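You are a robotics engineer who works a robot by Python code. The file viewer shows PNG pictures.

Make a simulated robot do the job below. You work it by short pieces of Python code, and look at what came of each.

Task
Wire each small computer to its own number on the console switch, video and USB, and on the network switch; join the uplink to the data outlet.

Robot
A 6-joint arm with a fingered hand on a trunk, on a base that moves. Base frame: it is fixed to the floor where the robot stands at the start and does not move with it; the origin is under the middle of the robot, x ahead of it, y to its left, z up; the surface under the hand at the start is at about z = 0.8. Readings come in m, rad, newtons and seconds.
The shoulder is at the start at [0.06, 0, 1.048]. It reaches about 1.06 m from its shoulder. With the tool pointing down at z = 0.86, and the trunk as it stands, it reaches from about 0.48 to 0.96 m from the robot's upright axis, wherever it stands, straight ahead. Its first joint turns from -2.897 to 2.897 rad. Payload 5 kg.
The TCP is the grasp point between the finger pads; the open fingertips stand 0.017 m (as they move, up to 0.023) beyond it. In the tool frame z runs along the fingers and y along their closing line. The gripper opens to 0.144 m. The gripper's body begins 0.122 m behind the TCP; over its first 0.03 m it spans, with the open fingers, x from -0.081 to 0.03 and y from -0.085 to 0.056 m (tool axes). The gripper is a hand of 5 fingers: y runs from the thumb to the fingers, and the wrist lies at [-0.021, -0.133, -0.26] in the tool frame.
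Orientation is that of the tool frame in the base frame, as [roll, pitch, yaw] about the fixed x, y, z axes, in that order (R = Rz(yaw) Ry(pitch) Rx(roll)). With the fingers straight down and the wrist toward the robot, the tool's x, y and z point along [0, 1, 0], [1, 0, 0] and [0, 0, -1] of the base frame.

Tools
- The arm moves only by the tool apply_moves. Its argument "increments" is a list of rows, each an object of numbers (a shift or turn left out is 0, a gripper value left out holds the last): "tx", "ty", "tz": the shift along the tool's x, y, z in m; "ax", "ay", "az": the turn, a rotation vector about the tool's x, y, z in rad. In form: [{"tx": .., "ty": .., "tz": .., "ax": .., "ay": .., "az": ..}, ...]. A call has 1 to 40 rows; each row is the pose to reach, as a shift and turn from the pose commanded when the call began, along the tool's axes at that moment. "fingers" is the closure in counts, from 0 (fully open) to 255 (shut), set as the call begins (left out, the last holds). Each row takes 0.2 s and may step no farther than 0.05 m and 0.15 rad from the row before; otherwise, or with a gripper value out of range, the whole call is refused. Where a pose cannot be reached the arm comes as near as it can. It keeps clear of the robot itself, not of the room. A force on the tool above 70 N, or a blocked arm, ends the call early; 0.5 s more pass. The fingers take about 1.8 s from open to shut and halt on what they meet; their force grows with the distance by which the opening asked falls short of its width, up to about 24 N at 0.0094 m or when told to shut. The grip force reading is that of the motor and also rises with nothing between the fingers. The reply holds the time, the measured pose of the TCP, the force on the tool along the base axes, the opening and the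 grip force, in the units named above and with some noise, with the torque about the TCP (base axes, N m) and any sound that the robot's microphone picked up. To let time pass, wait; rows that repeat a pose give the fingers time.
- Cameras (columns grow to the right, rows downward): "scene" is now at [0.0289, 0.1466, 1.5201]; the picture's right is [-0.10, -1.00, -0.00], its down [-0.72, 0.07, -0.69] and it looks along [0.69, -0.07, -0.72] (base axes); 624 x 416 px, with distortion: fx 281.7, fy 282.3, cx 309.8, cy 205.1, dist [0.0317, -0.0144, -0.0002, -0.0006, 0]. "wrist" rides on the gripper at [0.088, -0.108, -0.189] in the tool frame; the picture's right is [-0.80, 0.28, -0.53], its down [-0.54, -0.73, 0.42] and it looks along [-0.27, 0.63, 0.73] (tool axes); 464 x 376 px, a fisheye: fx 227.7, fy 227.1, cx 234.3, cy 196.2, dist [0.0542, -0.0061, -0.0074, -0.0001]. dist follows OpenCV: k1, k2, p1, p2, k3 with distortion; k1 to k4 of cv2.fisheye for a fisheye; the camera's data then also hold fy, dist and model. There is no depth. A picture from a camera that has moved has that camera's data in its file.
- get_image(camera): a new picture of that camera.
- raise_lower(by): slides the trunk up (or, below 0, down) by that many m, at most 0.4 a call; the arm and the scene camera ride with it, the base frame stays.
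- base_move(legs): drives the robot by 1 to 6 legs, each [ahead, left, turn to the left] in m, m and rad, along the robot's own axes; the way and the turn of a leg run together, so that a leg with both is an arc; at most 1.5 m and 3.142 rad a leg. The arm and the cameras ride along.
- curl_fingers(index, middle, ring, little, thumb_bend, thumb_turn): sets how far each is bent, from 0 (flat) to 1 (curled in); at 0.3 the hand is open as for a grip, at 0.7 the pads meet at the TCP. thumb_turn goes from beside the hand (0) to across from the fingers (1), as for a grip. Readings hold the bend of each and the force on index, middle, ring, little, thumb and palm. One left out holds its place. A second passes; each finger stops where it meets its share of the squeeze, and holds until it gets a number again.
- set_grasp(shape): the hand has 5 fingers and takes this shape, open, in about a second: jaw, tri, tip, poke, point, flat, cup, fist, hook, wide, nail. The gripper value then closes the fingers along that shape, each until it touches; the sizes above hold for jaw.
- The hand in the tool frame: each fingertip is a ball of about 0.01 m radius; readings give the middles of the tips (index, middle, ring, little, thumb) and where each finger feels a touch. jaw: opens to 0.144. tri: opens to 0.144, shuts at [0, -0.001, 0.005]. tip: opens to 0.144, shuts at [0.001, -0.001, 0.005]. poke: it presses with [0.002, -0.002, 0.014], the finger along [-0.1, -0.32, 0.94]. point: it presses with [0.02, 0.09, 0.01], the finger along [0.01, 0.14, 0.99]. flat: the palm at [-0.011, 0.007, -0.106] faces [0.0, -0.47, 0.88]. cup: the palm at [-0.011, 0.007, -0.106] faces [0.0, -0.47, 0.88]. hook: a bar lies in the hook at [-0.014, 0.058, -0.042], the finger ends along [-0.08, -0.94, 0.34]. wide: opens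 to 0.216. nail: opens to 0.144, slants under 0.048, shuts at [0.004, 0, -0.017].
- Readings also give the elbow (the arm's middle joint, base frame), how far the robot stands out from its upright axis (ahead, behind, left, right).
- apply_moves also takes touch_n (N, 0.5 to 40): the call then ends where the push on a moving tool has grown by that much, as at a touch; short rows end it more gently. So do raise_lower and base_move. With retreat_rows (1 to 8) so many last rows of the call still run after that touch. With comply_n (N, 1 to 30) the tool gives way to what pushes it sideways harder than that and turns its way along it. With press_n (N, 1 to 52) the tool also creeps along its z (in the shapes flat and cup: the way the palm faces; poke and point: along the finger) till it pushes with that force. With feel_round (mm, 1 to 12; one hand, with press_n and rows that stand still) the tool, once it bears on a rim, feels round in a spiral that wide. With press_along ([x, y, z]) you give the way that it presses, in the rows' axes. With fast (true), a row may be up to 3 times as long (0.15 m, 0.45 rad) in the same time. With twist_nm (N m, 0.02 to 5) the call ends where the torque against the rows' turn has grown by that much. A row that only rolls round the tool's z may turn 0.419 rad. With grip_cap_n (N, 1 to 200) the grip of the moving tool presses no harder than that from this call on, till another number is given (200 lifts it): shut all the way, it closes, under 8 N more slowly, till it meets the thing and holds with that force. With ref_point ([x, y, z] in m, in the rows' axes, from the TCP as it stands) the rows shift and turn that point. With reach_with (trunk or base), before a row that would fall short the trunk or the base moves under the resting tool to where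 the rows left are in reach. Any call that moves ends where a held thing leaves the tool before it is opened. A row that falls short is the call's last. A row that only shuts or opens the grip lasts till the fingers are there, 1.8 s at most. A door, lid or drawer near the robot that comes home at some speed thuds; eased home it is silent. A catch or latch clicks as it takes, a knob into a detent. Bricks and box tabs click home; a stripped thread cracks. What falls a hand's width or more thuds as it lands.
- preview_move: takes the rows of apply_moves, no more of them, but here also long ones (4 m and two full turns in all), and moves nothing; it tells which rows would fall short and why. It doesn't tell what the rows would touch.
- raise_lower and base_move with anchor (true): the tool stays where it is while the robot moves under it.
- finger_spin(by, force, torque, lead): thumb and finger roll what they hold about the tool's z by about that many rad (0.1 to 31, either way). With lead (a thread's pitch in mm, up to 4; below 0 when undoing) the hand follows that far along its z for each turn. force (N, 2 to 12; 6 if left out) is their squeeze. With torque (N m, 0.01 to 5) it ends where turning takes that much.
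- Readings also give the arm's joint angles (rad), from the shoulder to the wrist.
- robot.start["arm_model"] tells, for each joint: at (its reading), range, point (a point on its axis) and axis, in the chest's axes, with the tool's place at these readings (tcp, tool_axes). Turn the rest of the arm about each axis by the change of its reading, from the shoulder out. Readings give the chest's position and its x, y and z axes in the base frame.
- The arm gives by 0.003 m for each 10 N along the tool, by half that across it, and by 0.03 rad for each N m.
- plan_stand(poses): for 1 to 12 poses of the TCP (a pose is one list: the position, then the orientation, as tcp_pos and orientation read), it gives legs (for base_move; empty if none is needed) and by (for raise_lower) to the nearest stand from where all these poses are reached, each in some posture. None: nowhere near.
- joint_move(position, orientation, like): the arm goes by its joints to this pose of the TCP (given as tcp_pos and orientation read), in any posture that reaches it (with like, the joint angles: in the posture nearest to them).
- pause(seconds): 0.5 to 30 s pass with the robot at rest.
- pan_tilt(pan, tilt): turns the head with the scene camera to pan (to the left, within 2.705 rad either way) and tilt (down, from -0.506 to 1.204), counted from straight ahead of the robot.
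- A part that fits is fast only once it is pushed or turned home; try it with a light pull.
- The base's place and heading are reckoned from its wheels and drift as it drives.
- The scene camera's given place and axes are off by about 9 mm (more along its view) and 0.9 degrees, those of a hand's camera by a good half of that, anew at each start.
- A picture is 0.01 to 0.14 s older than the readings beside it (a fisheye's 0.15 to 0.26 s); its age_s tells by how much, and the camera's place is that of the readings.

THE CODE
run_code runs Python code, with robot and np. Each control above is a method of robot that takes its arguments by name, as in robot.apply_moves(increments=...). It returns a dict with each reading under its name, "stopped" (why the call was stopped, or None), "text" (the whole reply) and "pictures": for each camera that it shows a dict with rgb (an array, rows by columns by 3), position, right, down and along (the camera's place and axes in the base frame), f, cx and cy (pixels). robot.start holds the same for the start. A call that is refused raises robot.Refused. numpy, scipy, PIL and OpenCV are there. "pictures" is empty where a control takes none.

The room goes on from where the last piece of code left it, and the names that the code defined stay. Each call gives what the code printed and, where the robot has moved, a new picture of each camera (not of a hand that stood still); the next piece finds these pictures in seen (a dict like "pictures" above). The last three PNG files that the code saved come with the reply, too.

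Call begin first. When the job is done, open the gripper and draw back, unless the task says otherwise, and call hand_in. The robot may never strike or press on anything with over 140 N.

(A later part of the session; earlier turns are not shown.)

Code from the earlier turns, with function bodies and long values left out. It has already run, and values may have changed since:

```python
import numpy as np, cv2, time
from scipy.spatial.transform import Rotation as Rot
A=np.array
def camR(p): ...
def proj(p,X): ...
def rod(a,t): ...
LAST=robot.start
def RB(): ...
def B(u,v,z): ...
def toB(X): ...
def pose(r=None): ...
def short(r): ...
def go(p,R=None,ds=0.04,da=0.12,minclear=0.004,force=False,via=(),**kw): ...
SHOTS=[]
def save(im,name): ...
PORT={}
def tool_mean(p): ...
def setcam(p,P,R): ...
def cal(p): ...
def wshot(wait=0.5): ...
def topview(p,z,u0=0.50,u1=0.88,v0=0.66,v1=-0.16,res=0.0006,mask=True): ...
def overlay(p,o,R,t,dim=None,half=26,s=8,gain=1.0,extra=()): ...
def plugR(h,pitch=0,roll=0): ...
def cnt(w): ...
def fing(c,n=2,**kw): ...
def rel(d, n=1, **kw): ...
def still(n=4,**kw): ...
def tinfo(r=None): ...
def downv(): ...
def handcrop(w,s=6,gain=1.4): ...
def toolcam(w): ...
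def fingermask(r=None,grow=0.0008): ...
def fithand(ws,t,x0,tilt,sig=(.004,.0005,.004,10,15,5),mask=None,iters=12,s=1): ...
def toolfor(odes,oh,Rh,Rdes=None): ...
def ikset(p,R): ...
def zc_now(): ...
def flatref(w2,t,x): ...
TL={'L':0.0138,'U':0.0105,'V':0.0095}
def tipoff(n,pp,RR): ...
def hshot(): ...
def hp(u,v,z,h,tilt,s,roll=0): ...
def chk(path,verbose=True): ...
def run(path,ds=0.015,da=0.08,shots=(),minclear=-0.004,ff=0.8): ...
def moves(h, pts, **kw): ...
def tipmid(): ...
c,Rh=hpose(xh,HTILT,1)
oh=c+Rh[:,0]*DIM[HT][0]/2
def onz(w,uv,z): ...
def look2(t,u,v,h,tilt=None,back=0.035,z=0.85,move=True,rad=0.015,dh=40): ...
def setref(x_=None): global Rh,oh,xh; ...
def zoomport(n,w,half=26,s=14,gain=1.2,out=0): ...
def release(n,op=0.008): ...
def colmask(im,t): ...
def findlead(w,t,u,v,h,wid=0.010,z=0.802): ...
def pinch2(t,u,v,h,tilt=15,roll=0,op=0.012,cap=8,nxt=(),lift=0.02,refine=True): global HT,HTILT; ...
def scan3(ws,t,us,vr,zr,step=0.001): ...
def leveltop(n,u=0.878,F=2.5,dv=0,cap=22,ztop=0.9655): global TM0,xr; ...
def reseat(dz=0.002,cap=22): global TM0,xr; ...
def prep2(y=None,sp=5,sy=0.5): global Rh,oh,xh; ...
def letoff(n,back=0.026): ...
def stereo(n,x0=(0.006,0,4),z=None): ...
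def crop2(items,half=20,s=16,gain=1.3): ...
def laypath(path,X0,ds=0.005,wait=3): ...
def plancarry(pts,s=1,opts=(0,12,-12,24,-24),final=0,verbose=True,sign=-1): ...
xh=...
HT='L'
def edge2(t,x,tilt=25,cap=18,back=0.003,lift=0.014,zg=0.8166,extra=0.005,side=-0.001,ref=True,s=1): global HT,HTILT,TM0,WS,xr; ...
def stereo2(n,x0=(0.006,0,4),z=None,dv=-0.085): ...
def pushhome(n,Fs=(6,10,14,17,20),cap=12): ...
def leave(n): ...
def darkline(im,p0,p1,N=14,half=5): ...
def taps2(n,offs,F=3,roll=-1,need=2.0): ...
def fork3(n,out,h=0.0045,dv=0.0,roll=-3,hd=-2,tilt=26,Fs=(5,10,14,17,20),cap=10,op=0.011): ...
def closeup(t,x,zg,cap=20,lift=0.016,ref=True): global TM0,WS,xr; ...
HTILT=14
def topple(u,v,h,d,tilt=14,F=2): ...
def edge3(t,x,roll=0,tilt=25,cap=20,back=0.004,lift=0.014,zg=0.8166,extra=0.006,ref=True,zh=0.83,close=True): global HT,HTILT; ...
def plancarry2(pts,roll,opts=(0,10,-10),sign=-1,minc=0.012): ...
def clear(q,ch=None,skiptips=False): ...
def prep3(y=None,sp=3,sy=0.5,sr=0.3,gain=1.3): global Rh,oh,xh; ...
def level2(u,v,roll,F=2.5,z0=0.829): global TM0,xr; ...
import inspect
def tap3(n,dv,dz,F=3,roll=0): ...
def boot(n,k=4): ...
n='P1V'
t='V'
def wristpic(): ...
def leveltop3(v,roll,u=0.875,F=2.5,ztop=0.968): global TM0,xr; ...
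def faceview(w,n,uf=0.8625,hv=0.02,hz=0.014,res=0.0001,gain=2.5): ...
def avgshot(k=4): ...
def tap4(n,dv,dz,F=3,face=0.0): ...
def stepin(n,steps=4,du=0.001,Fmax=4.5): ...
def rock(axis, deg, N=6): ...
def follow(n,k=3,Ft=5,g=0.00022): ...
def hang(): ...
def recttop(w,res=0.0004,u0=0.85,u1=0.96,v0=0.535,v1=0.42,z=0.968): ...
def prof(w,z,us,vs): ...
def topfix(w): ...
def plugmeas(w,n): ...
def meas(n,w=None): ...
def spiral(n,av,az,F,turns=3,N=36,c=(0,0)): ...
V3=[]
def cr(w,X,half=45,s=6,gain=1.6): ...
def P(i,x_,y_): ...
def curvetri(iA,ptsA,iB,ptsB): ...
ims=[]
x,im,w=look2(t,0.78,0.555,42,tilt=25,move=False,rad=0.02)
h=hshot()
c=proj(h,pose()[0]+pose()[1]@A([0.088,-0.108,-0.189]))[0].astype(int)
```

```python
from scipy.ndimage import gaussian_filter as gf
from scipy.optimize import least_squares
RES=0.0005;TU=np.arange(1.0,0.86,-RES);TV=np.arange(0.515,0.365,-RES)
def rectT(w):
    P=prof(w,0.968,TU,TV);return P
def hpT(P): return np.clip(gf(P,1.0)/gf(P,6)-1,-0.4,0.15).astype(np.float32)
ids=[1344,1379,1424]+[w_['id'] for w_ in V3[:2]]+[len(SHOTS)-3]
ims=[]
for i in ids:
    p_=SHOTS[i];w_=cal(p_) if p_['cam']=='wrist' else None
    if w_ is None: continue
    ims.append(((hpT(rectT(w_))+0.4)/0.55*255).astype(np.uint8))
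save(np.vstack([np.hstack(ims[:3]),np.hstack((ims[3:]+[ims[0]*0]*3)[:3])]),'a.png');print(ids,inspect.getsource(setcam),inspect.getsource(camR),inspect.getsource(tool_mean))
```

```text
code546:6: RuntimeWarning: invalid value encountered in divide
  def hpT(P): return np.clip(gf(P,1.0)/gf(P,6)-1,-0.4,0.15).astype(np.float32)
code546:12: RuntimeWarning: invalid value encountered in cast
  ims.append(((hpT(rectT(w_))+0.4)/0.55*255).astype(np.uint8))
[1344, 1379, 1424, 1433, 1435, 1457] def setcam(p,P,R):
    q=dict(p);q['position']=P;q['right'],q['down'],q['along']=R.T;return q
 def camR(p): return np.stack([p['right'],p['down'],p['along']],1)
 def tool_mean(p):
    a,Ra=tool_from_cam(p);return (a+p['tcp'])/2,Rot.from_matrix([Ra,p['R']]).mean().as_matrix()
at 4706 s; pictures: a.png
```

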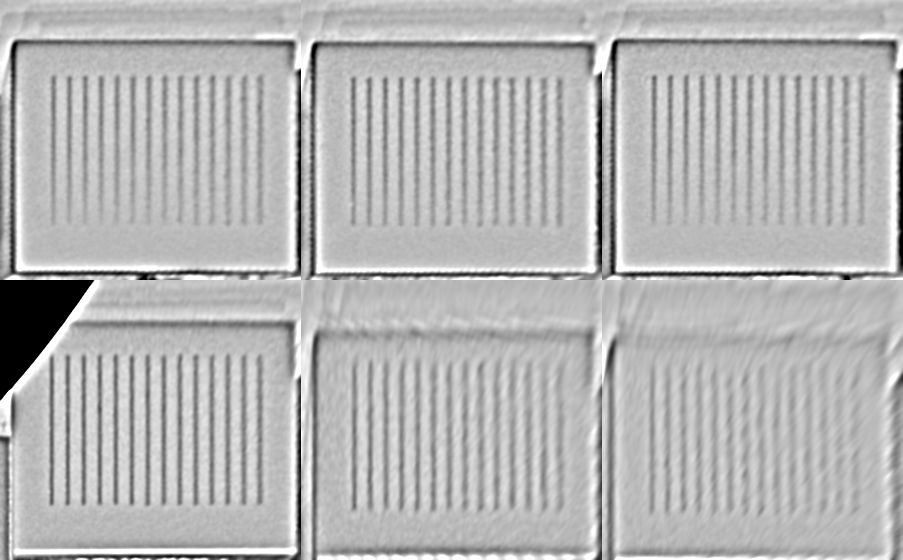

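```python
def facerect(w,v0=0.52,v1=0.36,z0=0.98,z1=0.91,res=0.0002,uf=0.8625):
    vs=np.arange(v0,v1,-res);zs=np.arange(z0,z1,-res);V,Z=np.meshgrid(vs,zs)
    uv=proj(w,np.c_[np.full(V.size,uf),V.ravel(),Z.ravel()]@RB().T).astype(np.float32).reshape(*V.shape,2)
    im=cv2.remap(w['rgb'].astype(np.float32),uv[...,0],uv[...,1],cv2.INTER_CUBIC);return im
sel=[i for i in range(1350,len(SHOTS)) if SHOTS[i]['cam']=='wrist' and toB(cal(SHOTS[i])['position'])[0]<0.735 and toB(cal(SHOTS[i])['position'])[2]<1.11 and toB(cal(SHOTS[i])['position'])[1]>0.5]
print([(i,np.round(toB(cal(SHOTS[i])['position']),3).tolist()) for i in sel])
ims=[]
for grp in ([i for i in sel if i<1360],[i for i in sel if 1430<i<1440],sel[-7:-4],sel[-4:]):
    if not grp: continue
    im=np.mean([facerect(cal(SHOTS[i])) for i in grp],0);im=(im*2.6).clip(0,255).astype(np.uint8)
    for k in ('P1V','P1U','P1L'):
        b_=toB(PORT[k]);cv2.drawMarker(im,(int((0.52-b_[1])/0.0002),int((0.98-b_[2])/0.0002)),(255,0,0),0,12,1)
    im[60,::6]=(255,0,0);ims.append(im)
save(np.vstack([np.hstack(ims[:2]),np.hstack(ims[2:4])]),'a.png')
```

```text
[(1354, [0.709, 0.512, 1.094]), (1355, [0.709, 0.512, 1.094]), (1356, [0.709, 0.512, 1.094]), (1357, [0.709, 0.512, 1.094]), (1434, [0.694, 0.532, 1.077]), (1435, [0.694, 0.532, 1.077]), (1452, [0.708, 0.567, 1.084]), (1453, [0.713, 0.563, 1.056]), (1454, [0.704, 0.565, 1.044]), (1455, [0.693, 0.565, 1.033]), (1456, [0.687, 0.569, 1.023]), (1457, [0.686, 0.568, 1.048]), (1458, [0.686, 0.569, 1.048])]
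at 4706 s; pictures: a.png
```

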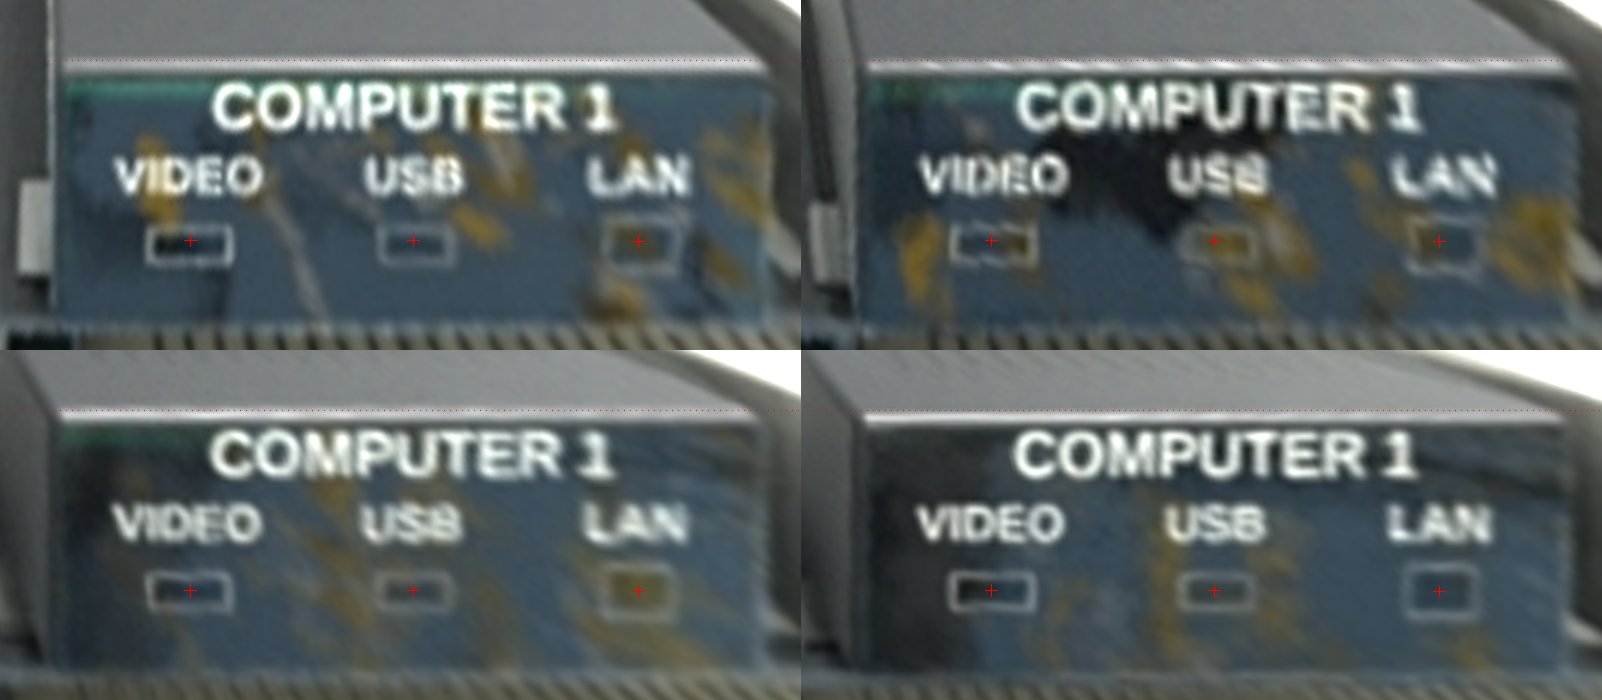

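```python
UU,VV=np.meshgrid(TU,TV,indexing='ij');MK=(UU>0.8645)&(UU<0.976)&(VV<0.505)&(VV>0.373)
PIV=B(0.85,0.45,0.935)
def posed(w,d):
    Rd=Rot.from_rotvec(RB()@d[3:]).as_matrix();t_=RB()@d[:3];f=lambda X:Rd@(X-PIV)+PIV+t_
    q=setcam(w,f(w['position']),Rd@camR(w));q['tp']=f(w['tp']);q['tR']=Rd@w['tR'];return q
def regtop(w,T,iters=3,ret=False):
    d=np.zeros(6);sig=A([.0008]*3+[.003]*3);fm=fingermask().astype(np.float32)
    X=np.c_[UU.ravel(),VV.ravel(),np.full(UU.size,0.968)]@RB().T
    gu,gv=np.gradient(T);gu=gu/-RES;gv=gv/-RES
    for it in range(iters):
        q=posed(w,d);P=np.nan_to_num(hpT(rectT(q)+1));uv=proj(q,X).astype(np.float32).reshape(*UU.shape,2)
        m=MK&(gf(cv2.remap(fm,uv[...,0],uv[...,1],cv2.INTER_LINEAR),6)<5)
        pc=toB(q['tp']+q['tR']@A([0.008,0,-0.005]))
        if pc[2]>0.968: m&=np.hypot(UU-pc[0],VV-pc[1])>0.035
        m&=(UU>0.872)|(np.abs(VV-0.44)<0.2)
        C=toB(q['position']);Xb=np.c_[UU[m],VV[m],np.full(m.sum(),0.968)];D=Xb-C;r_=Xb-toB(PIV)
        # a rigid shift s of the camera moves the content by s - D*s_z/D_z on the plane
        Js=[]
        for k in range(6):
            e=np.eye(3)[k%3];s=np.tile(e,(len(Xb),1)) if k<3 else np.cross(e,r_)
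            mv=s-D*(s[:,2]/D[:,2])[:,None];Js.append(-(gu[m]*mv[:,0]+gv[m]*mv[:,1]))
        J=np.stack(Js,1);a=(P[m]*T[m]).sum()/(T[m]**2).sum();res=P[m]/a-T[m];wt=1/(1+(res/0.04)**2);s2=(0.03*4)**2
        H=(J*wt[:,None]).T@J/s2+np.diag(1/sig**2);g=-(J*wt[:,None]).T@res/s2-d/sig**2
        d=d+np.linalg.solve(H,g)
    q=posed(w,d);q['d']=d
    if ret: return q,np.nan_to_num(hpT(rectT(q)+1)),np.sqrt(np.diag(np.linalg.inv(H)))
    return q
base=[1344,1345,1346,1347,1361,1371,1373,1374,1378,1380,1381,1383,1386,1387,1391,1396,1398,1401,1422,1423,1424]
T=np.nan_to_num(hpT(rectT(cal(SHOTS[1424]))+1))
for rep in range(2):
    rs=[regtop(cal(SHOTS[i]),T,iters=4,ret=True) for i in base];md=np.mean([r_[0]['d'] for r_ in rs],0);print('mean',np.round(md*1000,2),'sd',np.round(np.std([r_[0]['d'] for r_ in rs],0)*1000,2),'post',np.round(rs[0][2]*1000,2))
    T=np.mean([np.nan_to_num(hpT(rectT(posed(cal(SHOTS[i]),r_[0]['d']-md))+1)) for i,r_ in zip(base,rs)],0).astype(np.float32)
save(((T+0.4)/0.55*255).astype(np.uint8),'a.png')
C0=A([0.002,-0.0017,-0.0047])
for i in range(1325,1428):
    p_=SHOTS[i]
    if p_['cam']!='wrist': continue
    w_=cal(p_);c=toB(w_['tp']+w_['tR']@C0)
    if (c[0]>0.838 and c[2]<0.9765):
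        q=regtop(w_,T,iters=4);c2=toB(q['tp']+q['tR']@C0);ref=A([0.8625,0.482,0.932]) if c[2]<0.95 else A([0.8625,0.46,0.973])
        print(i,'top ' if c[2]>0.95 else 'port',np.round((c-ref)*1000,1),np.round((c2-ref)*1000,1),np.round(np.degrees(q['d'][3:]),2))
```

```text
mean [ 0.35  0.39  0.64 -2.12 -0.38 -2.47] sd [0.46 0.38 0.3  1.56 1.27 1.42] post [0.07 0.1  0.18 1.22 1.32 0.58]
mean [-0.01  0.    0.   -0.08  0.15 -0.08] sd [0.55 0.43 0.35 0.7  0.74 1.14] post [0.07 0.13 0.21 1.36 1.46 0.79]
1336 top  [14.5  5.   2.1] [12.7  5.2  2.7] [0.08 0.4  0.34]
1338 top  [14.   5.5 -0.2] [12.8  5.6  0.7] [0.05 0.12 0.04]
1339 top  [14.   5.5 -0.4] [12.9  5.6  0.6] [0.05 0.18 0.07]
1340 top  [13.8  5.6 -0.3] [12.7  5.6  0.6] [-0.    0.16  0.09]
1344 port [-18.3  -0.7  -0.5] [-19.3  -0.1  -0.5] [ 0.04 -0.06  0.02]
1345 port [-19.3   0.5   0.2] [-19.4   0.6  -0.2] [ 0.03 -0.01  0.06]
1346 port [-18.8   0.3  -0.5] [-19.    0.1  -0.5] [-0.01 -0.07  0.14]
1347 port [-18.8  -0.2  -0.9] [-19.   -0.2  -0.6] [0.11 0.03 0.08]
1348 port [-18.4   0.9  -0.3] [-18.8   0.2  -0.3] [0.02 0.   0.01]
1349 port [-19.4  -1.1   4.1] [-20.2  -0.9   3.5] [ 0.02 -0.01  0.06]
1358 port [-19.2  -1.4  -0.9] [-20.7  -1.3  -1.3] [ 0.03 -0.02  0.01]
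1359 port [-20.1  -0.9   0.2] [-21.   -1.6   0.1] [ 0.04 -0.01  0.  ]
1360 port [-20.9  -0.8  -2.8] [-20.8  -0.8  -2.7] [ 0.04 -0.05  0.07]
1361 port [-18.7   0.9   0.1] [-18.8   0.4   0.3] [-0.    0.01 -0.1 ]
1366 port [-23.2  -1.4  -0.2] [-22.9  -1.3  -0.4] [-0.09  0.07 -0.07]
1371 port [-20.9  -0.1   1. ] [-20.8  -0.3   0.4] [-0.05  0.08 -0.06]
1372 port [-20.1  -0.3   0.1] [-20.2  -0.3   0. ] [-0.02  0.01 -0.06]
1373 port [-19.5  -0.6   0.3] [-19.5  -0.4  -0.1] [-0.   -0.04 -0.03]
1374 port [-18.1  -0.2  -0.3] [-18.9  -0.5   0.3] [-0.01 -0.01 -0.06]
1375 port [-17.9  -0.5  -0.6] [-18.8  -0.8  -0.2] [-0.04 -0.05 -0.03]
1376 port [-20.6  -1.7  -0.2] [-20.8  -1.9  -0.7] [-0.02 -0.01 -0.09]
1377 port [-19.9  -1.8  -0.4] [-19.7  -1.8  -0.3] [-0.   -0.03 -0.05]
1378 port [-19.   -1.7  -0.5] [-19.   -1.6  -0.5] [-0.06 -0.01 -0.08]
1379 port [-19.   -1.5  -0.1] [-19.   -1.4  -0. ] [-0.09 -0.   -0.08]
1380 port [-19.1  -1.2  -0.1] [-18.9  -0.3  -0. ] [-0.05  0.03 -0.05]
1381 port [-20.1  -0.6  -0.8] [-19.1   0.2  -0.3] [-0.    0.04 -0.04]
1382 port [-19.2  -0.3  -0.3] [-18.7  -0.3  -0.5] [-0.05 -0.05 -0.04]
1383 port [-18.9  -0.9  -0.6] [-18.7  -1.1  -0.6] [ 0.02 -0.02  0.05]
1384 port [-19.1  -0.8  -0.5] [-19.1  -1.   -0.4] [0.03 0.04 0.05]
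1385 port [-19.   -1.3  -0.3] [-19.   -1.   -0.4] [ 0.08 -0.01 -0.03]
1386 port [-19.8  -1.4   0.4] [-19.   -1.1   0.4] [-0.03 -0.07 -0.02]
1387 port [-19.6  -0.2   0.3] [-19.1  -0.6   0.1] [ 0.02  0.03 -0.03]
1388 port [-19.6  -0.2   0.3] [-19.   -0.7  -0. ] [-0.   -0.   -0.03]
1389 port [-19.5  -0.2   0.2] [-19.   -0.7  -0.1] [ 0.02 -0.03 -0.02]
1390 port [-19.1  -0.7  -0. ] [-18.9  -1.1   0.1] [ 0.04  0.02 -0.08]
1391 port [-18.4  -1.2   0.1] [-18.8  -1.7   0.3] [-0.05  0.04  0.  ]
1392 port [-18.4  -1.2   0.1] [-18.8  -1.7   0.3] [-0.04  0.03  0.01]
1393 port [-18.4  -1.2  -0. ] [-18.9  -1.6   0.3] [-0.06 -0.03 -0.04]
1394 port [-18.4  -1.   -0.4] [-18.8  -2.    0.2] [ 0.01 -0.03  0.07]
1395 port [-18.9  -1.7   0.1] [-18.7  -2.1   0.2] [-0.01 -0.02  0.06]
1396 port [-19.6  -1.7  -0.1] [-18.8  -1.8   0.2] [ 0.05  0.01 -0.03]
1397 port [-19.7  -1.4   0. ] [-18.9  -1.3   0.3] [ 0.03 -0.06 -0.01]
1398 port [-19.7  -1.2  -0. ] [-19.4  -1.2   0.1] [ 0.02  0.02 -0.08]
1399 port [-19.7  -1.2  -0. ] [-19.4  -1.3   0. ] [ 0.01 -0.01 -0.05]
1400 port [-19.5  -1.5   0.1] [-19.1  -1.7   0.1] [-0.01 -0.   -0.03]
1401 port [-19.4  -2.    1.3] [-18.9  -1.6   1.6] [ 0.06 -0.02 -0.  ]
1408 top  [17.8  4.6  0.3] [16.2  4.5  0.6] [-0.09  0.21  0.22]
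1409 top  [18.7  3.3  1.2] [16.3  4.   2.6] [0.04 0.6  0.69]
1410 top  [18.5  3.6  1.8] [16.4  3.8  2.7] [-0.    0.49  0.43]
1411 top  [18.5  3.6  1.8] [16.3  3.8  2.7] [0.02 0.48 0.43]
1412 top  [18.2  4.4  1.2] [16.1  4.3  1.6] [0.01 0.38 0.33]
1413 top  [18.2  4.4  1.3] [16.4  4.3  1.6] [0.03 0.29 0.24]
1414 top  [18.1  4.4  1.3] [16.2  4.3  1.7] [0.04 0.29 0.27]
1415 top  [18.1  4.5  1.3] [16.2  4.4  1.6] [-0.01  0.25  0.19]
1416 top  [18.   4.5  1.3] [16.1  4.4  1.8] [0.03 0.34 0.27]
1417 top  [18.   4.5  1.3] [16.1  4.5  1.8] [0.   0.34 0.24]
1418 top  [18.   4.5  1.3] [16.1  4.4  1.7] [-0.01  0.35  0.3 ]
1419 top  [18.   4.5  1.3] [16.   4.4  1.8] [-0.02  0.41  0.31]
1420 top  [18.   4.5  1.3] [16.1  4.5  1.8] [-0.01  0.36  0.23]
1421 top  [18.   4.5  1.3] [16.2  4.4  1.6] [-0.03  0.33  0.28]
1422 port [-21.6   0.3   0.5] [-21.4   0.5   0.9] [-0.   -0.07  0.01]
1423 port [-19.1   1.    0.6] [-20.4   0.3   0.5] [0.   0.03 0.08]
1424 port [-20.4   0.4   1.3] [-20.9  -0.2   0.5] [0.01 0.07 0.12]
1425 port [-20.4   0.4   1.3] [-20.9  -0.1   0.6] [0.03 0.06 0.06]
1426 port [-20.7  -0.6   1.3] [-20.9  -0.2   0.8] [ 0.07 -0.02  0.04]
1427 port [-19.7  -2.2   0.4] [-19.5  -1.6   0.8] [ 0.04 -0.07  0.04]
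at 4706 s; pictures: a.png
```

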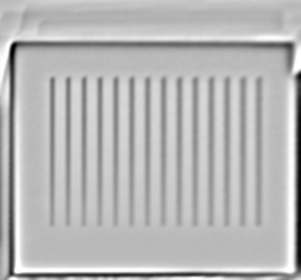

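```python
im=edge3(t,x,roll=9,tilt=27,back=0.004,extra=0.006,zg=0.8156,lift=0.010);save(im,'a.png');print(clear(A(LAST['joint angles']),skiptips=True),LAST['joint angles'])
```

```text
down zc 0.8162 0.0247 [0.02, -0.01, 0.04] ff[0.1, 0.1, 0.0, 0.1, 0.0, 0.0] tipI[0.0035, 0.0227, -0.0172] tipT[0.004, -0.0237, -0.0177] touchINone touchTNone
zc 0.8162 ff[0.1, 0.1, 0.0, 0.1, 0.0, 0.0] tipI[0.0035, 0.0227, -0.0172] tipT[0.004, -0.0237, -0.0177] touchINone touchTNone
shut zc 0.8162 B[0.7809 0.5541 0.7997] F[ 0.3 -0.3 -0.4] w0.0131 ff9.6 st=None  ff[7.6, 0.0, 0.1, 0.0, 8.2, 0.1] tipI[0.0034, 0.0169, -0.0159] tipT[0.0029, -0.0188, -0.0179] touchI[-0.0024, 0.0095, -0.0069] touchT[-0.0025, -0.0118, -0.0068]
up B[0.7804 0.555  0.8095] F[-0.5 -0.   0. ] w0.0131 ff10.0 st=None  ff[7.6, 0.0, 0.0, 0.0, 8.2, 0.1] tipI[0.0034, 0.0169, -0.0159] tipT[0.0029, -0.0188, -0.0179] touchI[-0.0018, 0.0093, -0.0074] touchT[-0.002, -0.0108, -0.0068]
flatref [ 0.0037 -0.0001 -0.0053  0.0162  0.1045 -9.0776]
(0.011293284079026439, 'lwall', 8) [-0.648, 0.888, 0.0, 1.672, -1.546, 0.473, 2.735]
at 4719 s; pictures: scene, wrist, a.png
```

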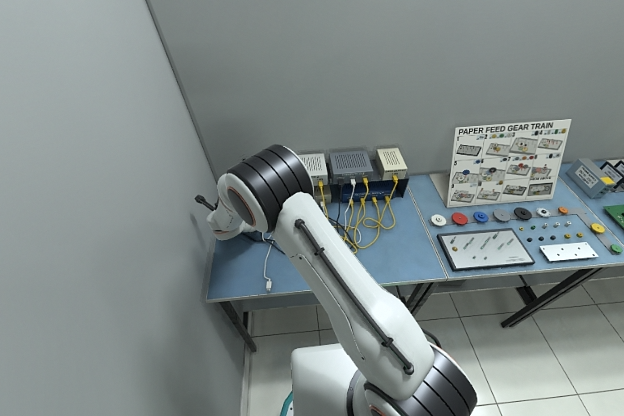

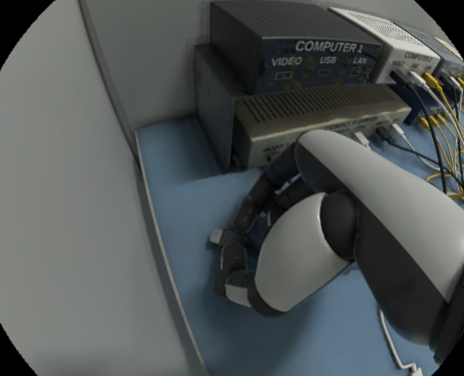

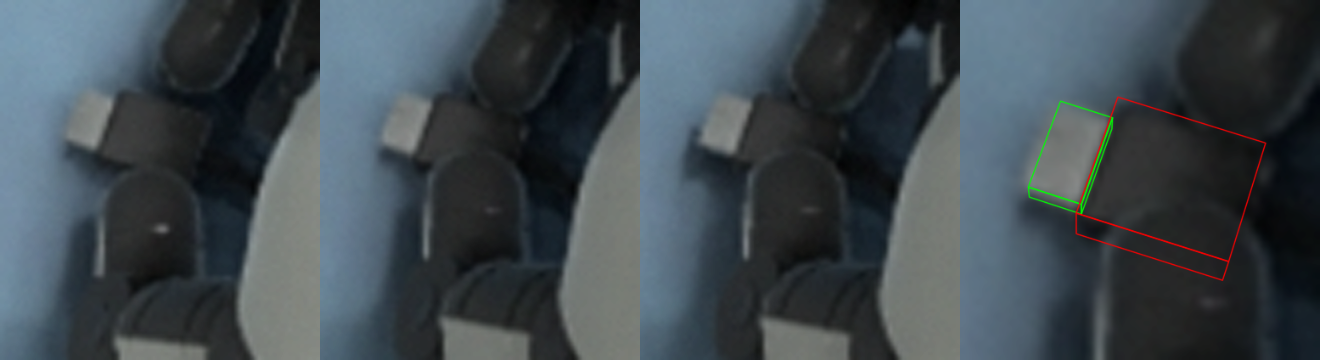

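```python
r=rel([0,0,0.818-zc_now()],n=4);r=still(6,press_n=1.5,press_along=downv());print('set zc %.4f'%zc_now(),tinfo())
fing(cnt(0.0225),n=4,grip_cap_n=200)
r=still(8,press_n=1.5,press_along=downv());print('zc %.4f'%zc_now(),r['mean force'],tinfo());ws=[wshot()]
for cap in (6,20):
    r=still(10 if cap==6 else 6,fingers=255,grip_cap_n=cap);print(cap,'zc %.4f'%zc_now(),short(r),tinfo());ws.append(avgshot(2))
save(np.hstack([handcrop(w_,5) for w_ in ws]),'a.png')
```

```text
set zc 0.8150 ff[13.8, 0.1, 0.0, 0.0, 14.4, 0.0] tipI[0.0038, 0.0168, -0.015] tipT[0.0047, -0.0191, -0.0175] touchI[-0.0021, 0.0085, -0.007] touchT[-0.0018, -0.0105, -0.0069]
zc 0.8156 [-0.22, 0.02, 1.57] ff[1.3, 0.0, 0.1, 0.0, 0.0, 0.1] tipI[0.0036, 0.0211, -0.0143] tipT[0.003, -0.0239, -0.0178] touchI[-0.0036, 0.0265, -0.0081] touchTNone
6 zc 0.8153 B[0.7811 0.5529 0.7988] F[0.3 0.3 0.4] w0.0131 ff2.8 st=None  ff[2.3, 0.0, 0.0, 0.1, 2.9, 0.0] tipI[0.0038, 0.0159, -0.0156] tipT[0.0024, -0.0198, -0.0181] touchI[-0.0007, 0.0079, -0.0085] touchT[-0.0015, -0.012, -0.0075]
20 zc 0.8152 B[0.7809 0.5528 0.7987] F[-0.4 -0.7  0.1] w0.0130 ff9.6 st=None  ff[7.6, 0.0, 0.0, 0.1, 8.1, 0.1] tipI[0.0035, 0.0162, -0.0149] tipT[0.0037, -0.0197, -0.0185] touchI[-0.0025, 0.0092, -0.0082] touchT[-0.0021, -0.0124, -0.008]
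at 4733 s; pictures: scene, wrist, a.png
```

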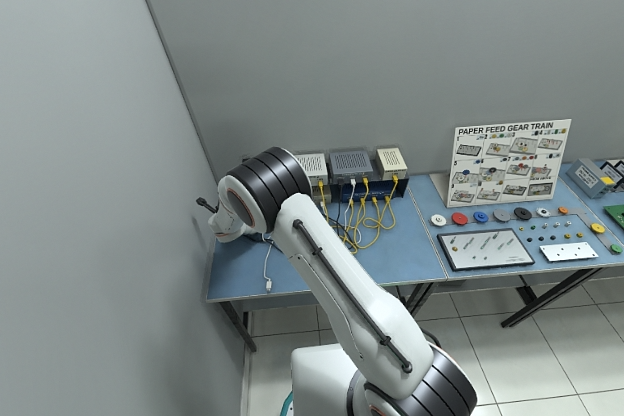

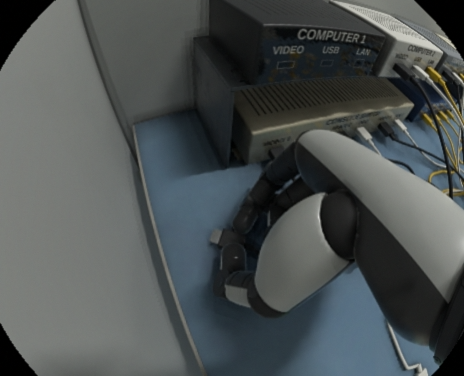

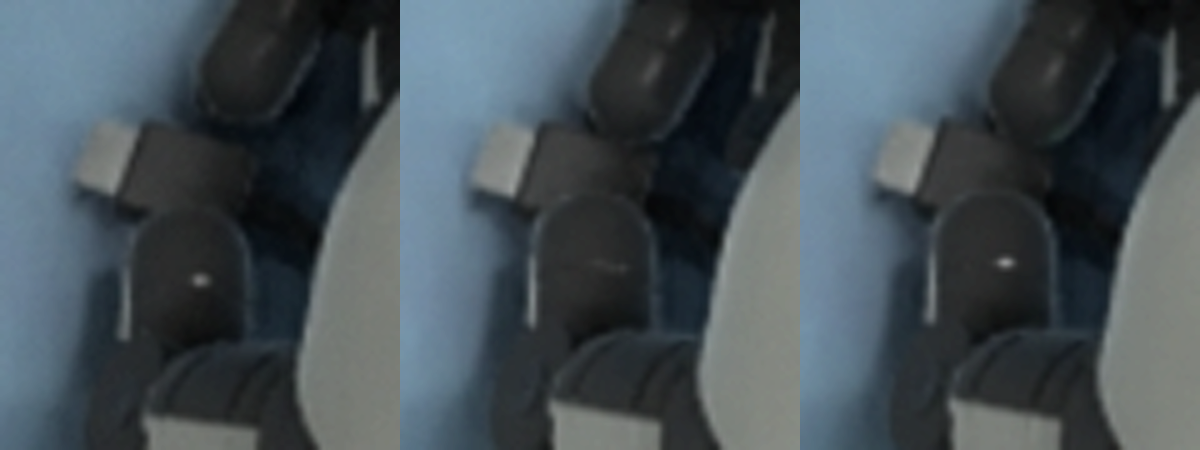

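```python
fing(cnt(0.0225),n=4,grip_cap_n=200);moves(x[2],[(0,0,0.001),(0.0012,0,0.001),(0.0025,0,0.001)])
r=still(6,press_n=1.2,press_along=downv());print('zc %.4f'%zc_now(),r['mean force'],tinfo());ws=[wshot()]
r=still(10,fingers=255,grip_cap_n=20);print('zc %.4f'%zc_now(),short(r),tinfo());ws.append(avgshot(2))
xr,im0=flatref(ws[-1],t,x)
save(np.hstack([handcrop(w_,5) for w_ in ws]+[cv2.resize(im0,(450,450))]),'a.png');print(r['text'][:900])
```

```text
zc 0.8141 [-0.07, 0.17, 0.27] ff[1.6, 0.0, 0.1, 0.1, 0.1, 0.1] tipI[0.0042, 0.0203, -0.0163] tipT[0.0033, -0.0229, -0.018] touchI[-0.0041, 0.026, -0.0081] touchTNone
zc 0.8141 B[0.7828 0.5559 0.7976] F[-0.6  0.2  1.2] w0.0122 ff20.0 st=None  ff[16.0, 0.0, 0.1, 0.0, 16.8, 0.1] tipI[0.0035, 0.0155, -0.0151] tipT[0.0035, -0.019, -0.0182] touchI[-0.0024, 0.0089, -0.0069] touchT[-0.0014, -0.0116, -0.0076]
flatref [ 0.0021 -0.0013 -0.0079  1.6042 -0.104  -9.0912]
time: 4740.4
tcp_pos: [0.9027, 0.327, 0.7976]
orientation: [-2.965, -0.462, 0.53]
force: [-0.5, 0.3, 1.2]
mean force: [-0.37, -0.09, 1.96]
torque: [-0.04, -0.01, 0.0]
width: 0.0122
finger_force: 20.0
shape: nail
bend: [0.73, 1.0, 1.0, 1.0, 0.51, 1.0]
finger forces: [16.0, 0.0, 0.1, 0.0, 16.8, 0.1]
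fingertips: [[0.0035, 0.0155, -0.0151], [-0.0119, -0.0043, -0.0825], [-0.0365, -0.0065, -0.0916], [-0.0526, -0.0081, -0.0994], [0.0035, -0.019, -0.0182]]
touch: [[-0.0024, 0.0089, -0.0069], -, -, -, [-0.0014, -0.0116, -0.0076]]
joint angles: [-0.648, 0.915, 0.0, 1.655, -1.569, 0.471, 2.759]
elbow: [0.4975, 0.2293, 1.364]
joints allow a turn about the tool's z of: [2.967, 0.0]
trunk travel left (down, up): [-0.589, 0.001]
robot x, y, heading: [0.1599, 0.1248, -0.253]
stands out: [0.728, 0.319, 0.441, 0.319]
chest position: [0.1604, 0.1269, 1.1795]
chest axes: [[0.9682, -0.25, -0.0011], [0.25, 0.
at 4741 s; pictures: scene, wrist, a.png
```

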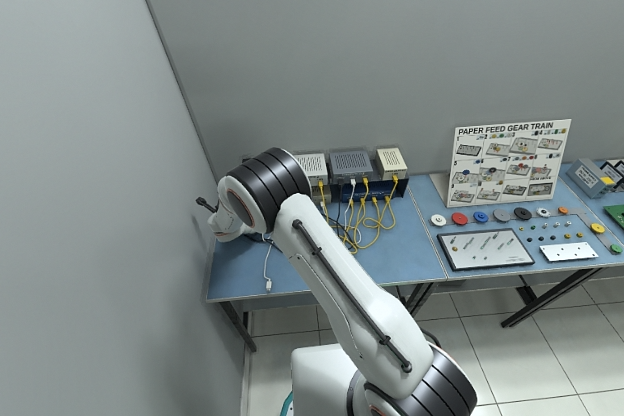

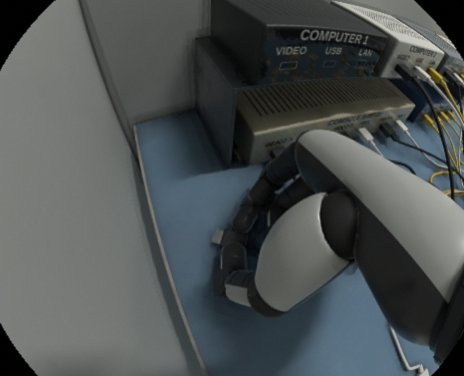

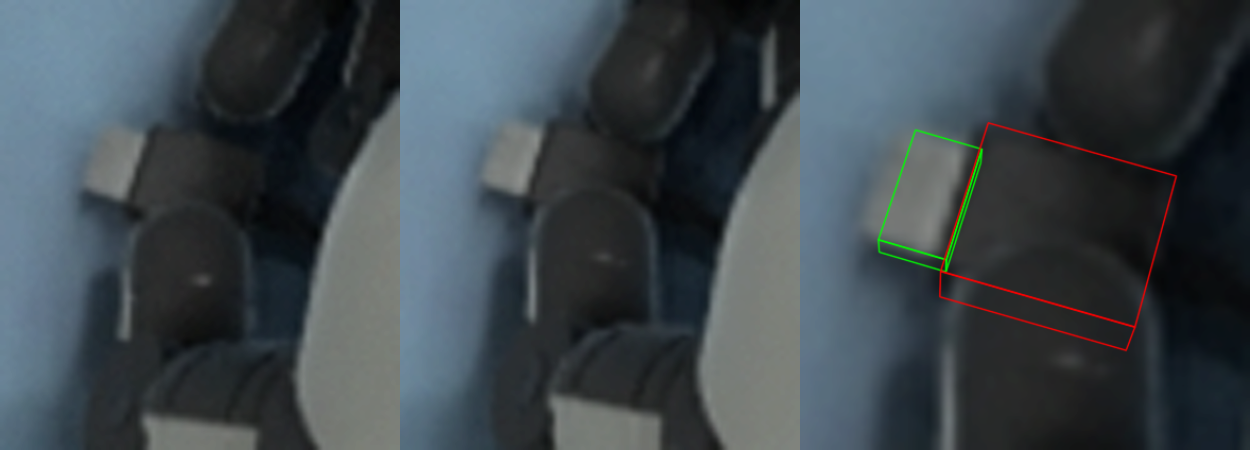

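```python
w_ref=ws[-1];TM0=tipmid();xr=A([0.0024,-0.0013,-0.0062,1.0,0,-9.1]);setref()
rel([0,0,0.012],n=4);print(short(LAST),tinfo());ims=[handcrop(w_ref,4),handcrop(wshot(),4)]
path=[hp(0.775,0.535,0.86,48,27,1,9),hp(0.765,0.50,0.90,35,27,1,9),hp(0.77,0.465,0.94,12,27,1,9),hp(0.80,0.455,0.98,0,27,1,9),hp(0.82,0.455,0.998,-1,27,1,9)]
ok=chk(path)
if ok: run(path,ds=0.008,da=0.04);ims.append(handcrop(avgshot(2),4));print(tinfo(),LAST['width'])
save(np.hstack(ims),'b.png')
```

```text
B[0.7825 0.5553 0.8101] F[-0.   0.4  0.5] w0.0119 ff8.9 st=None  ff[7.6, 0.0, 0.0, 0.0, 8.4, 0.0] tipI[0.0039, 0.0164, -0.0143] tipT[0.0029, -0.0189, -0.0178] touchI[-0.0011, 0.0089, -0.007] touchT[-0.0011, -0.0106, -0.0087]
True [-0.64  0.76  0.    1.37 -1.11  1.35  2.41] (0.016346876975604913, 'lwall', 8) 0.09 every row is in reach

0 B[0.7758 0.5414 0.8443] F[-0.3  0.   0.8] w0.0119 ff8.7 st=None  7.5 []
1 B[0.7682 0.5037 0.8826] F[ 0.   0.3 -0.5] w0.0119 ff8.6 st=None  7.5 []
2 B[0.7722 0.4684 0.9233] F[ 0.7  0.2 -0.6] w0.0119 ff8.7 st=None  7.4 []
3 B[0.8047 0.4589 0.9628] F[0.1 0.1 0.3] w0.0119 ff8.9 st=None  7.4 []
4 B[0.8243 0.4573 0.9825] F[0.1 0.4 0.9] w0.0119 ff8.9 st=None  7.4 []
ff[7.4, 0.0, 0.0, 0.1, 8.0, 0.1] tipI[0.0039, 0.0164, -0.0143] tipT[0.0029, -0.0189, -0.0178] touchI[-0.0015, 0.0096, -0.008] touchT[-0.001, -0.0104, -0.0078] 0.0119
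at 4753 s; pictures: scene, wrist, b.png
```

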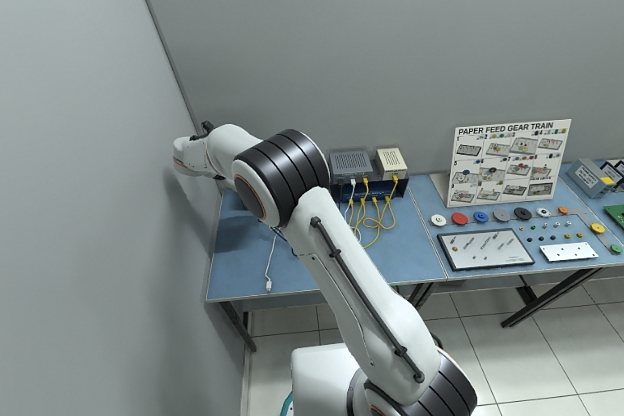

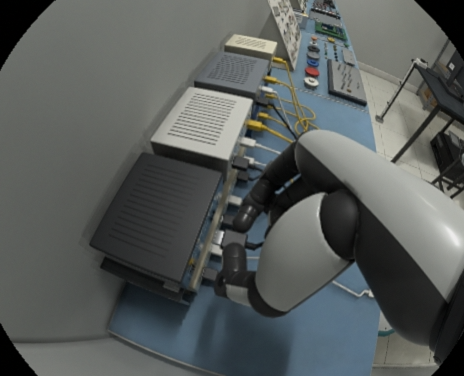

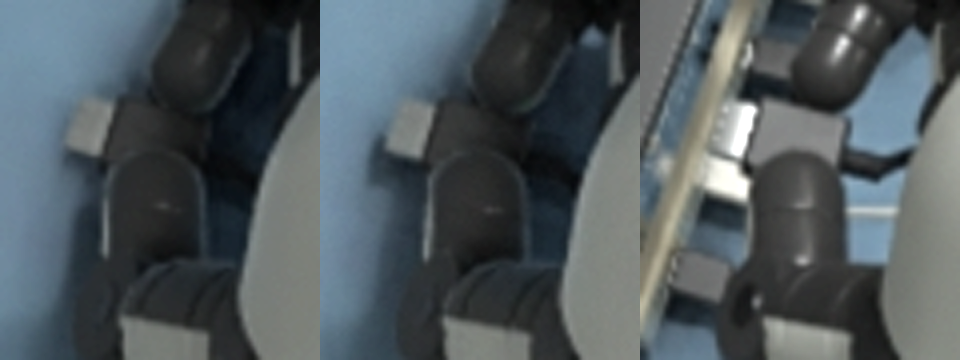

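```python
def rp(w=None,pt=None):
    q=regtop(w or wshot(0.3),T,iters=4);return toB(q['tp']+q['tR']@(A(xh[:3]) if pt is None else pt)),q
go(*hp(0.877,0.455,0.996,-1,27,1,9),ds=0.008,minclear=0)
rel([0,0,-0.016],n=10,touch_n=1.2);ims=[]
r=still(7,press_n=2,press_along=downv());c,q=rp();print('zc %.4f'%zc_now(),r['mean force'],tinfo(),LAST['width'],LAST['finger_force'],c);ims.append(handcrop(q,4))
r=still(6,fingers=255,grip_cap_n=20,press_n=1,press_along=downv());c,q=rp();print('zc %.4f'%zc_now(),r['mean force'],tinfo(),LAST['width'],LAST['finger_force'],c);ims.append(handcrop(q,4));wl=avgshot(3)
rel([0,0,0.004],n=3);r=still(4);print(short(r),tinfo());ims.append(handcrop(wshot(),4))
save(np.hstack(ims),'a.png')
```

```text
zc 0.9820 [-0.04, -0.02, 1.73] ff[8.7, 0.0, 0.1, 0.1, 9.7, 0.0] tipI[0.0037, 0.0158, -0.0152] tipT[0.0029, -0.0189, -0.0178] touchI[-0.003, 0.0089, -0.0076] touchT[-0.0009, -0.0107, -0.0075] 0.0129 8.9 [0.8793 0.4574 0.9719]
zc 0.9821 [-0.02, 0.06, 0.7] ff[8.5, 0.0, 0.1, 0.0, 9.5, 0.0] tipI[0.0037, 0.0158, -0.0152] tipT[0.0029, -0.0189, -0.0178] touchI[-0.0021, 0.0089, -0.0079] touchT[-0.0027, -0.0108, -0.0083] 0.0129 8.8 [0.8791 0.4575 0.9719]
B[0.8836 0.4566 0.969 ] F[-0.8  0.5 -0.7] w0.0129 ff9.2 st=None  ff[8.4, 0.0, 0.0, 0.0, 9.2, 0.0] tipI[0.0037, 0.0158, -0.0152] tipT[0.0029, -0.0189, -0.0178] touchI[-0.002, 0.0095, -0.0083] touchT[-0.0014, -0.0103, -0.0079]
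at 4766 s; pictures: scene, wrist, a.png
```

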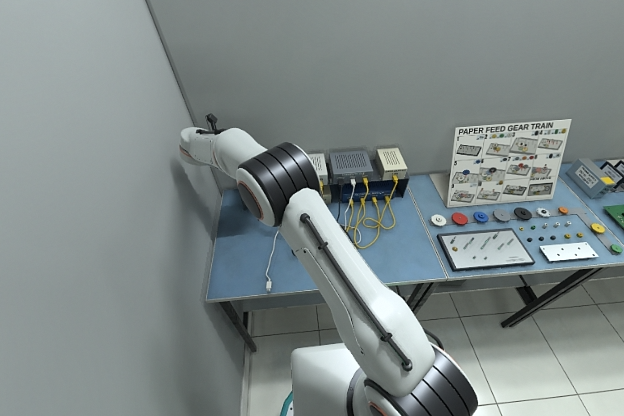

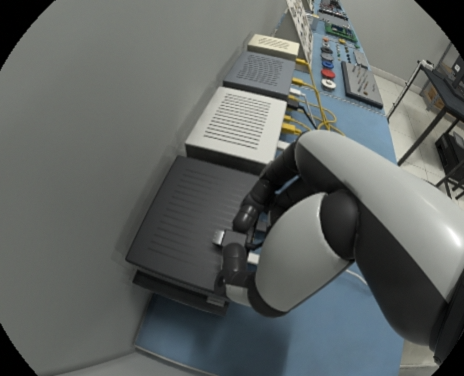

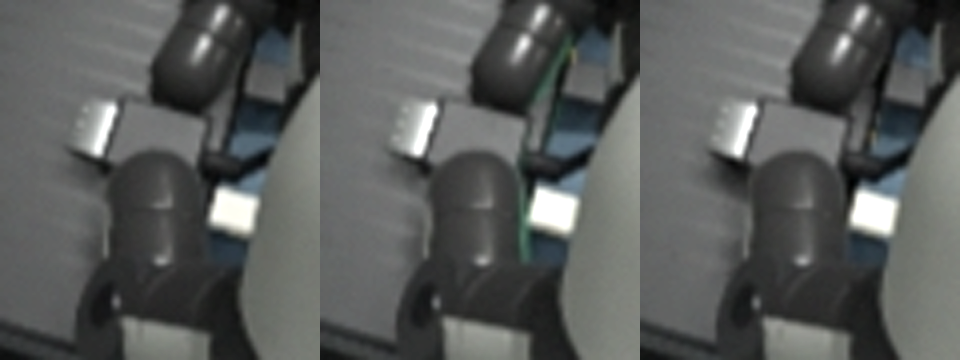

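```python
rel([0,0,-0.005],n=5,touch_n=1.0);r=still(5,press_n=1,press_along=downv())
r=still(6,fingers=255,grip_cap_n=45);c,q=rp();print('zc %.4f'%zc_now(),r['mean force'],tinfo(),LAST['width'],LAST['finger_force'],c);ims=[handcrop(q,4)];wl=avgshot(3)
rel([0,0,0.004],n=3);r=still(4);print(short(r),tinfo());ims.append(handcrop(wshot(),4))
xh_,sd,(oh_,Rh_)=fithand([wl],HT,[0.002,-0.0013,-0.0065,0,0,-9],HTILT,sig=(.002,.0004,.001,3,0.2,0.3));print(xh_,sd,hang());ims.append(cv2.resize(overlay(toolcam(wl),oh_,Rh_,HT,gain=1.3),(360,360)))
save(np.hstack(ims),'a.png')
```

```text
zc 0.9811 [-0.14, 0.28, 0.28] ff[8.6, 0.0, 0.0, 0.0, 9.9, 0.0] tipI[0.0046, 0.0169, -0.0151] tipT[0.0029, -0.0189, -0.0178] touchI[-0.0013, 0.0094, -0.0076] touchT[-0.0003, -0.0111, -0.0075] 0.0126 10.7 [0.8794 0.4578 0.9715]
B[0.8826 0.4576 0.9691] F[ 0.4 -0.3 -0.5] w0.0126 ff11.4 st=None  ff[8.7, 0.0, 0.0, 0.1, 9.7, 0.1] tipI[0.0046, 0.0169, -0.0151] tipT[0.0029, -0.0189, -0.0178] touchI[-0.0006, 0.0086, -0.008] touchT[0.0, -0.0118, -0.0079]
[ 0.0015 -0.0013 -0.0064  0.2053 -0.0086 -8.9758] [0.0002 0.0003 0.0005 0.3829 0.1992 0.2953] [-1.1 -0.3  8.9]
at 4774 s; pictures: scene, wrist, a.png
```

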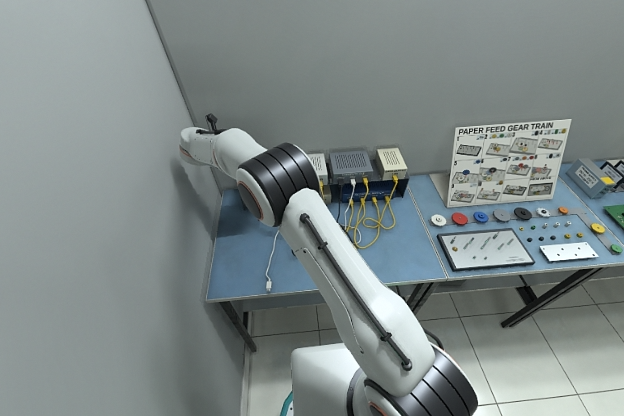

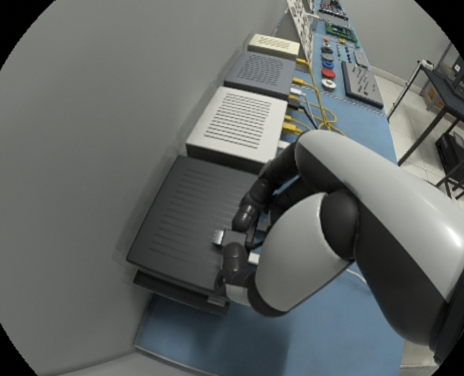

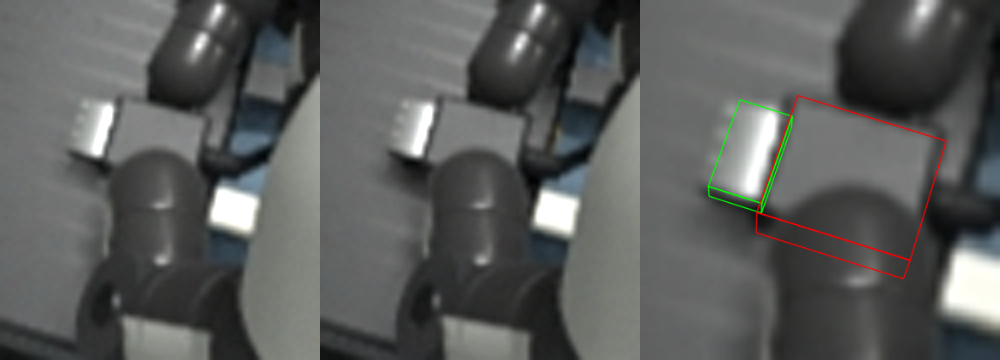

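```python
setref([0.0017,-0.0013,-0.0072,0.2,0,-9.0]);xr=xh.copy()
print('levelled',rp(wl)[0])
def tipreg(n,w=None):
    q=regtop(w or wshot(0.3),T,iters=4);return tipoff(n,q['tp'],q['tR'])*1000,q
def aim(n,gap,dv,dz,k=2):
    for i in range(k):
        d,q=tipreg(n);e=A([-gap,dv,dz])-d;rel(e/1000,n=2)
    d,q=tipreg(n);print('aim',np.round(d,1),hang());return d
def goin(n,steps=5,du=0.001,Fmax=3.5):
    for k in range(steps):
        rel([du,0,0],n=2);r=still(3);F=toB(A(r['mean force']));d,q=tipreg(n);print(np.round(d,1),end='');out,v,w=meas(n,cal(SHOTS[-1]))
        if -F[0]>Fmax: break
    return d,out,q
rel([0,0,0.006],n=3);rel([-0.055,0,0],n=6)
go(*hp(0.818,0.474,0.945,0,27,1,10),ds=0.006,minclear=-0.004)
p,R=toolfor(PORT[n]+B(-TL[HT]-0.004,0,0),oh,Rh,plugR(1.5));o_=p+R@oh;R=rod(RB()[:,0],np.radians(0.5))@R;p=o_-R@oh;go(p,R,ds=0.004,minclear=-0.002);print(clear(A(LAST['joint angles']),skiptips=True))
d=aim(n,1.5,-0.3,0.0);d,out,q=goin(n);save(zoomport(n,q,s=8,out=0.0095-d[0]/1000),'a.png')
```

```text
levelled [0.8783 0.4576 0.9719]
(0.006275071655778612, 'lwall', 10)
aim [-1.6 -0.2 -0.6] [ 1.5 -0.2  9.5]
[-0.8 -0.2 -0.7]   out 9.4 v -0.4 w 13.7 [ 1.5 -0.2  9.5] [-0.3  0.1  0.3] tI 3.7 tT 2.8 0.013
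[ 0.  -0.8 -0.1]   out 8.0 v -0.5 w 13.2 [ 1.5 -0.2  9.5] [-2.7  0.  -0.4] tI 7.1 tT 3.2 0.0115
[1. 1. 0.]   out 8.1 v -0.0 w 13.4 [ 1.6 -0.2  9.4] [-3.1  2.2  0.7] tI 3.2 tT 3.1 0.0113
[0.9 1.  0.3]   out 8.1 v -0.1 w 13.4 [ 1.6 -0.2  9.4] [-4.   1.8  0.9] tI 3.2 tT 3.1 0.0113
at 4791 s; pictures: scene, wrist, a.png
```

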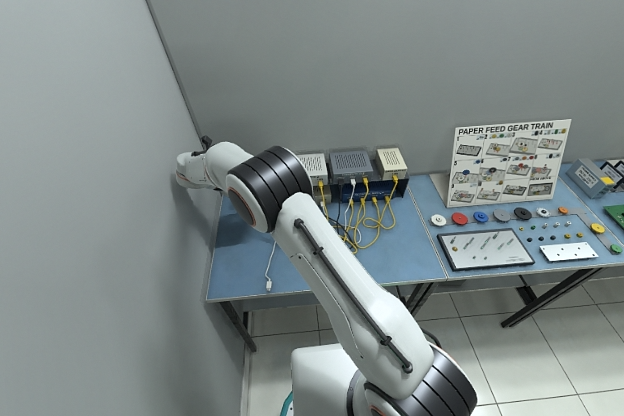

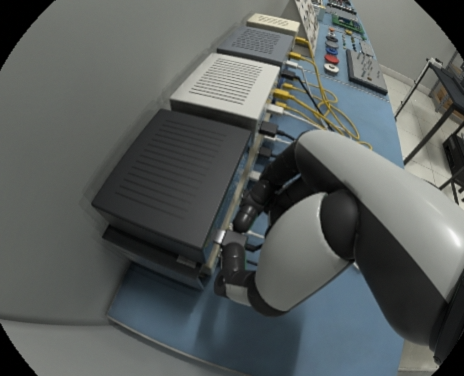

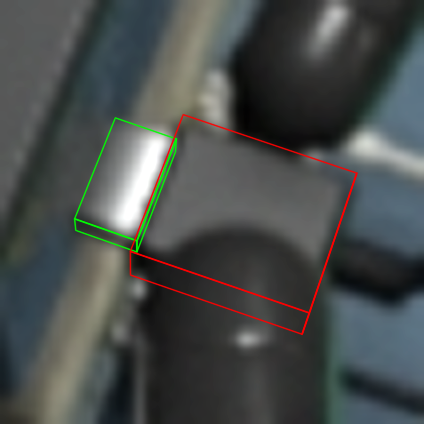

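```python
rel([-0.0035,0,0],n=3);d=aim(n,1.2,0.5,0.2);meas(n,cal(SHOTS[-1]));d,out,q=goin(n,steps=5,Fmax=3.5);save(zoomport(n,q,s=8,out=0.0095-d[0]/1000),'a.png')
```

```text
aim [-0.9  0.3 -0.3] [ 1.4 -0.2  9.6]
   out 9.1 v -1.7 w 12.8 [ 1.4 -0.2  9.6] [-0.3  0.2 -0.1] tI 3.4 tT 4.9 0.012
[ 0.   0.3 -0.5]   out 9.6 v -0.4 w 13.3 [ 1.4 -0.2  9.6] [-0.2 -0.3  0.3] tI 3.4 tT 2.0 0.0131
[0.7 0.4 0.3]   out 8.8 v -0.2 w 12.8 [ 1.4 -0.2  9.6] [-2.1 -0.5 -0.4] tI 3.4 tT 1.6 0.0132
[ 1.8  0.3 -0.3]   out 8.0 v 0.2 w 13.0 [ 1.4 -0.3  9.6] [-3.7  0.2  0.8] tI 5.9 tT 2.1 0.0118
at 4801 s; pictures: scene, wrist, a.png
```

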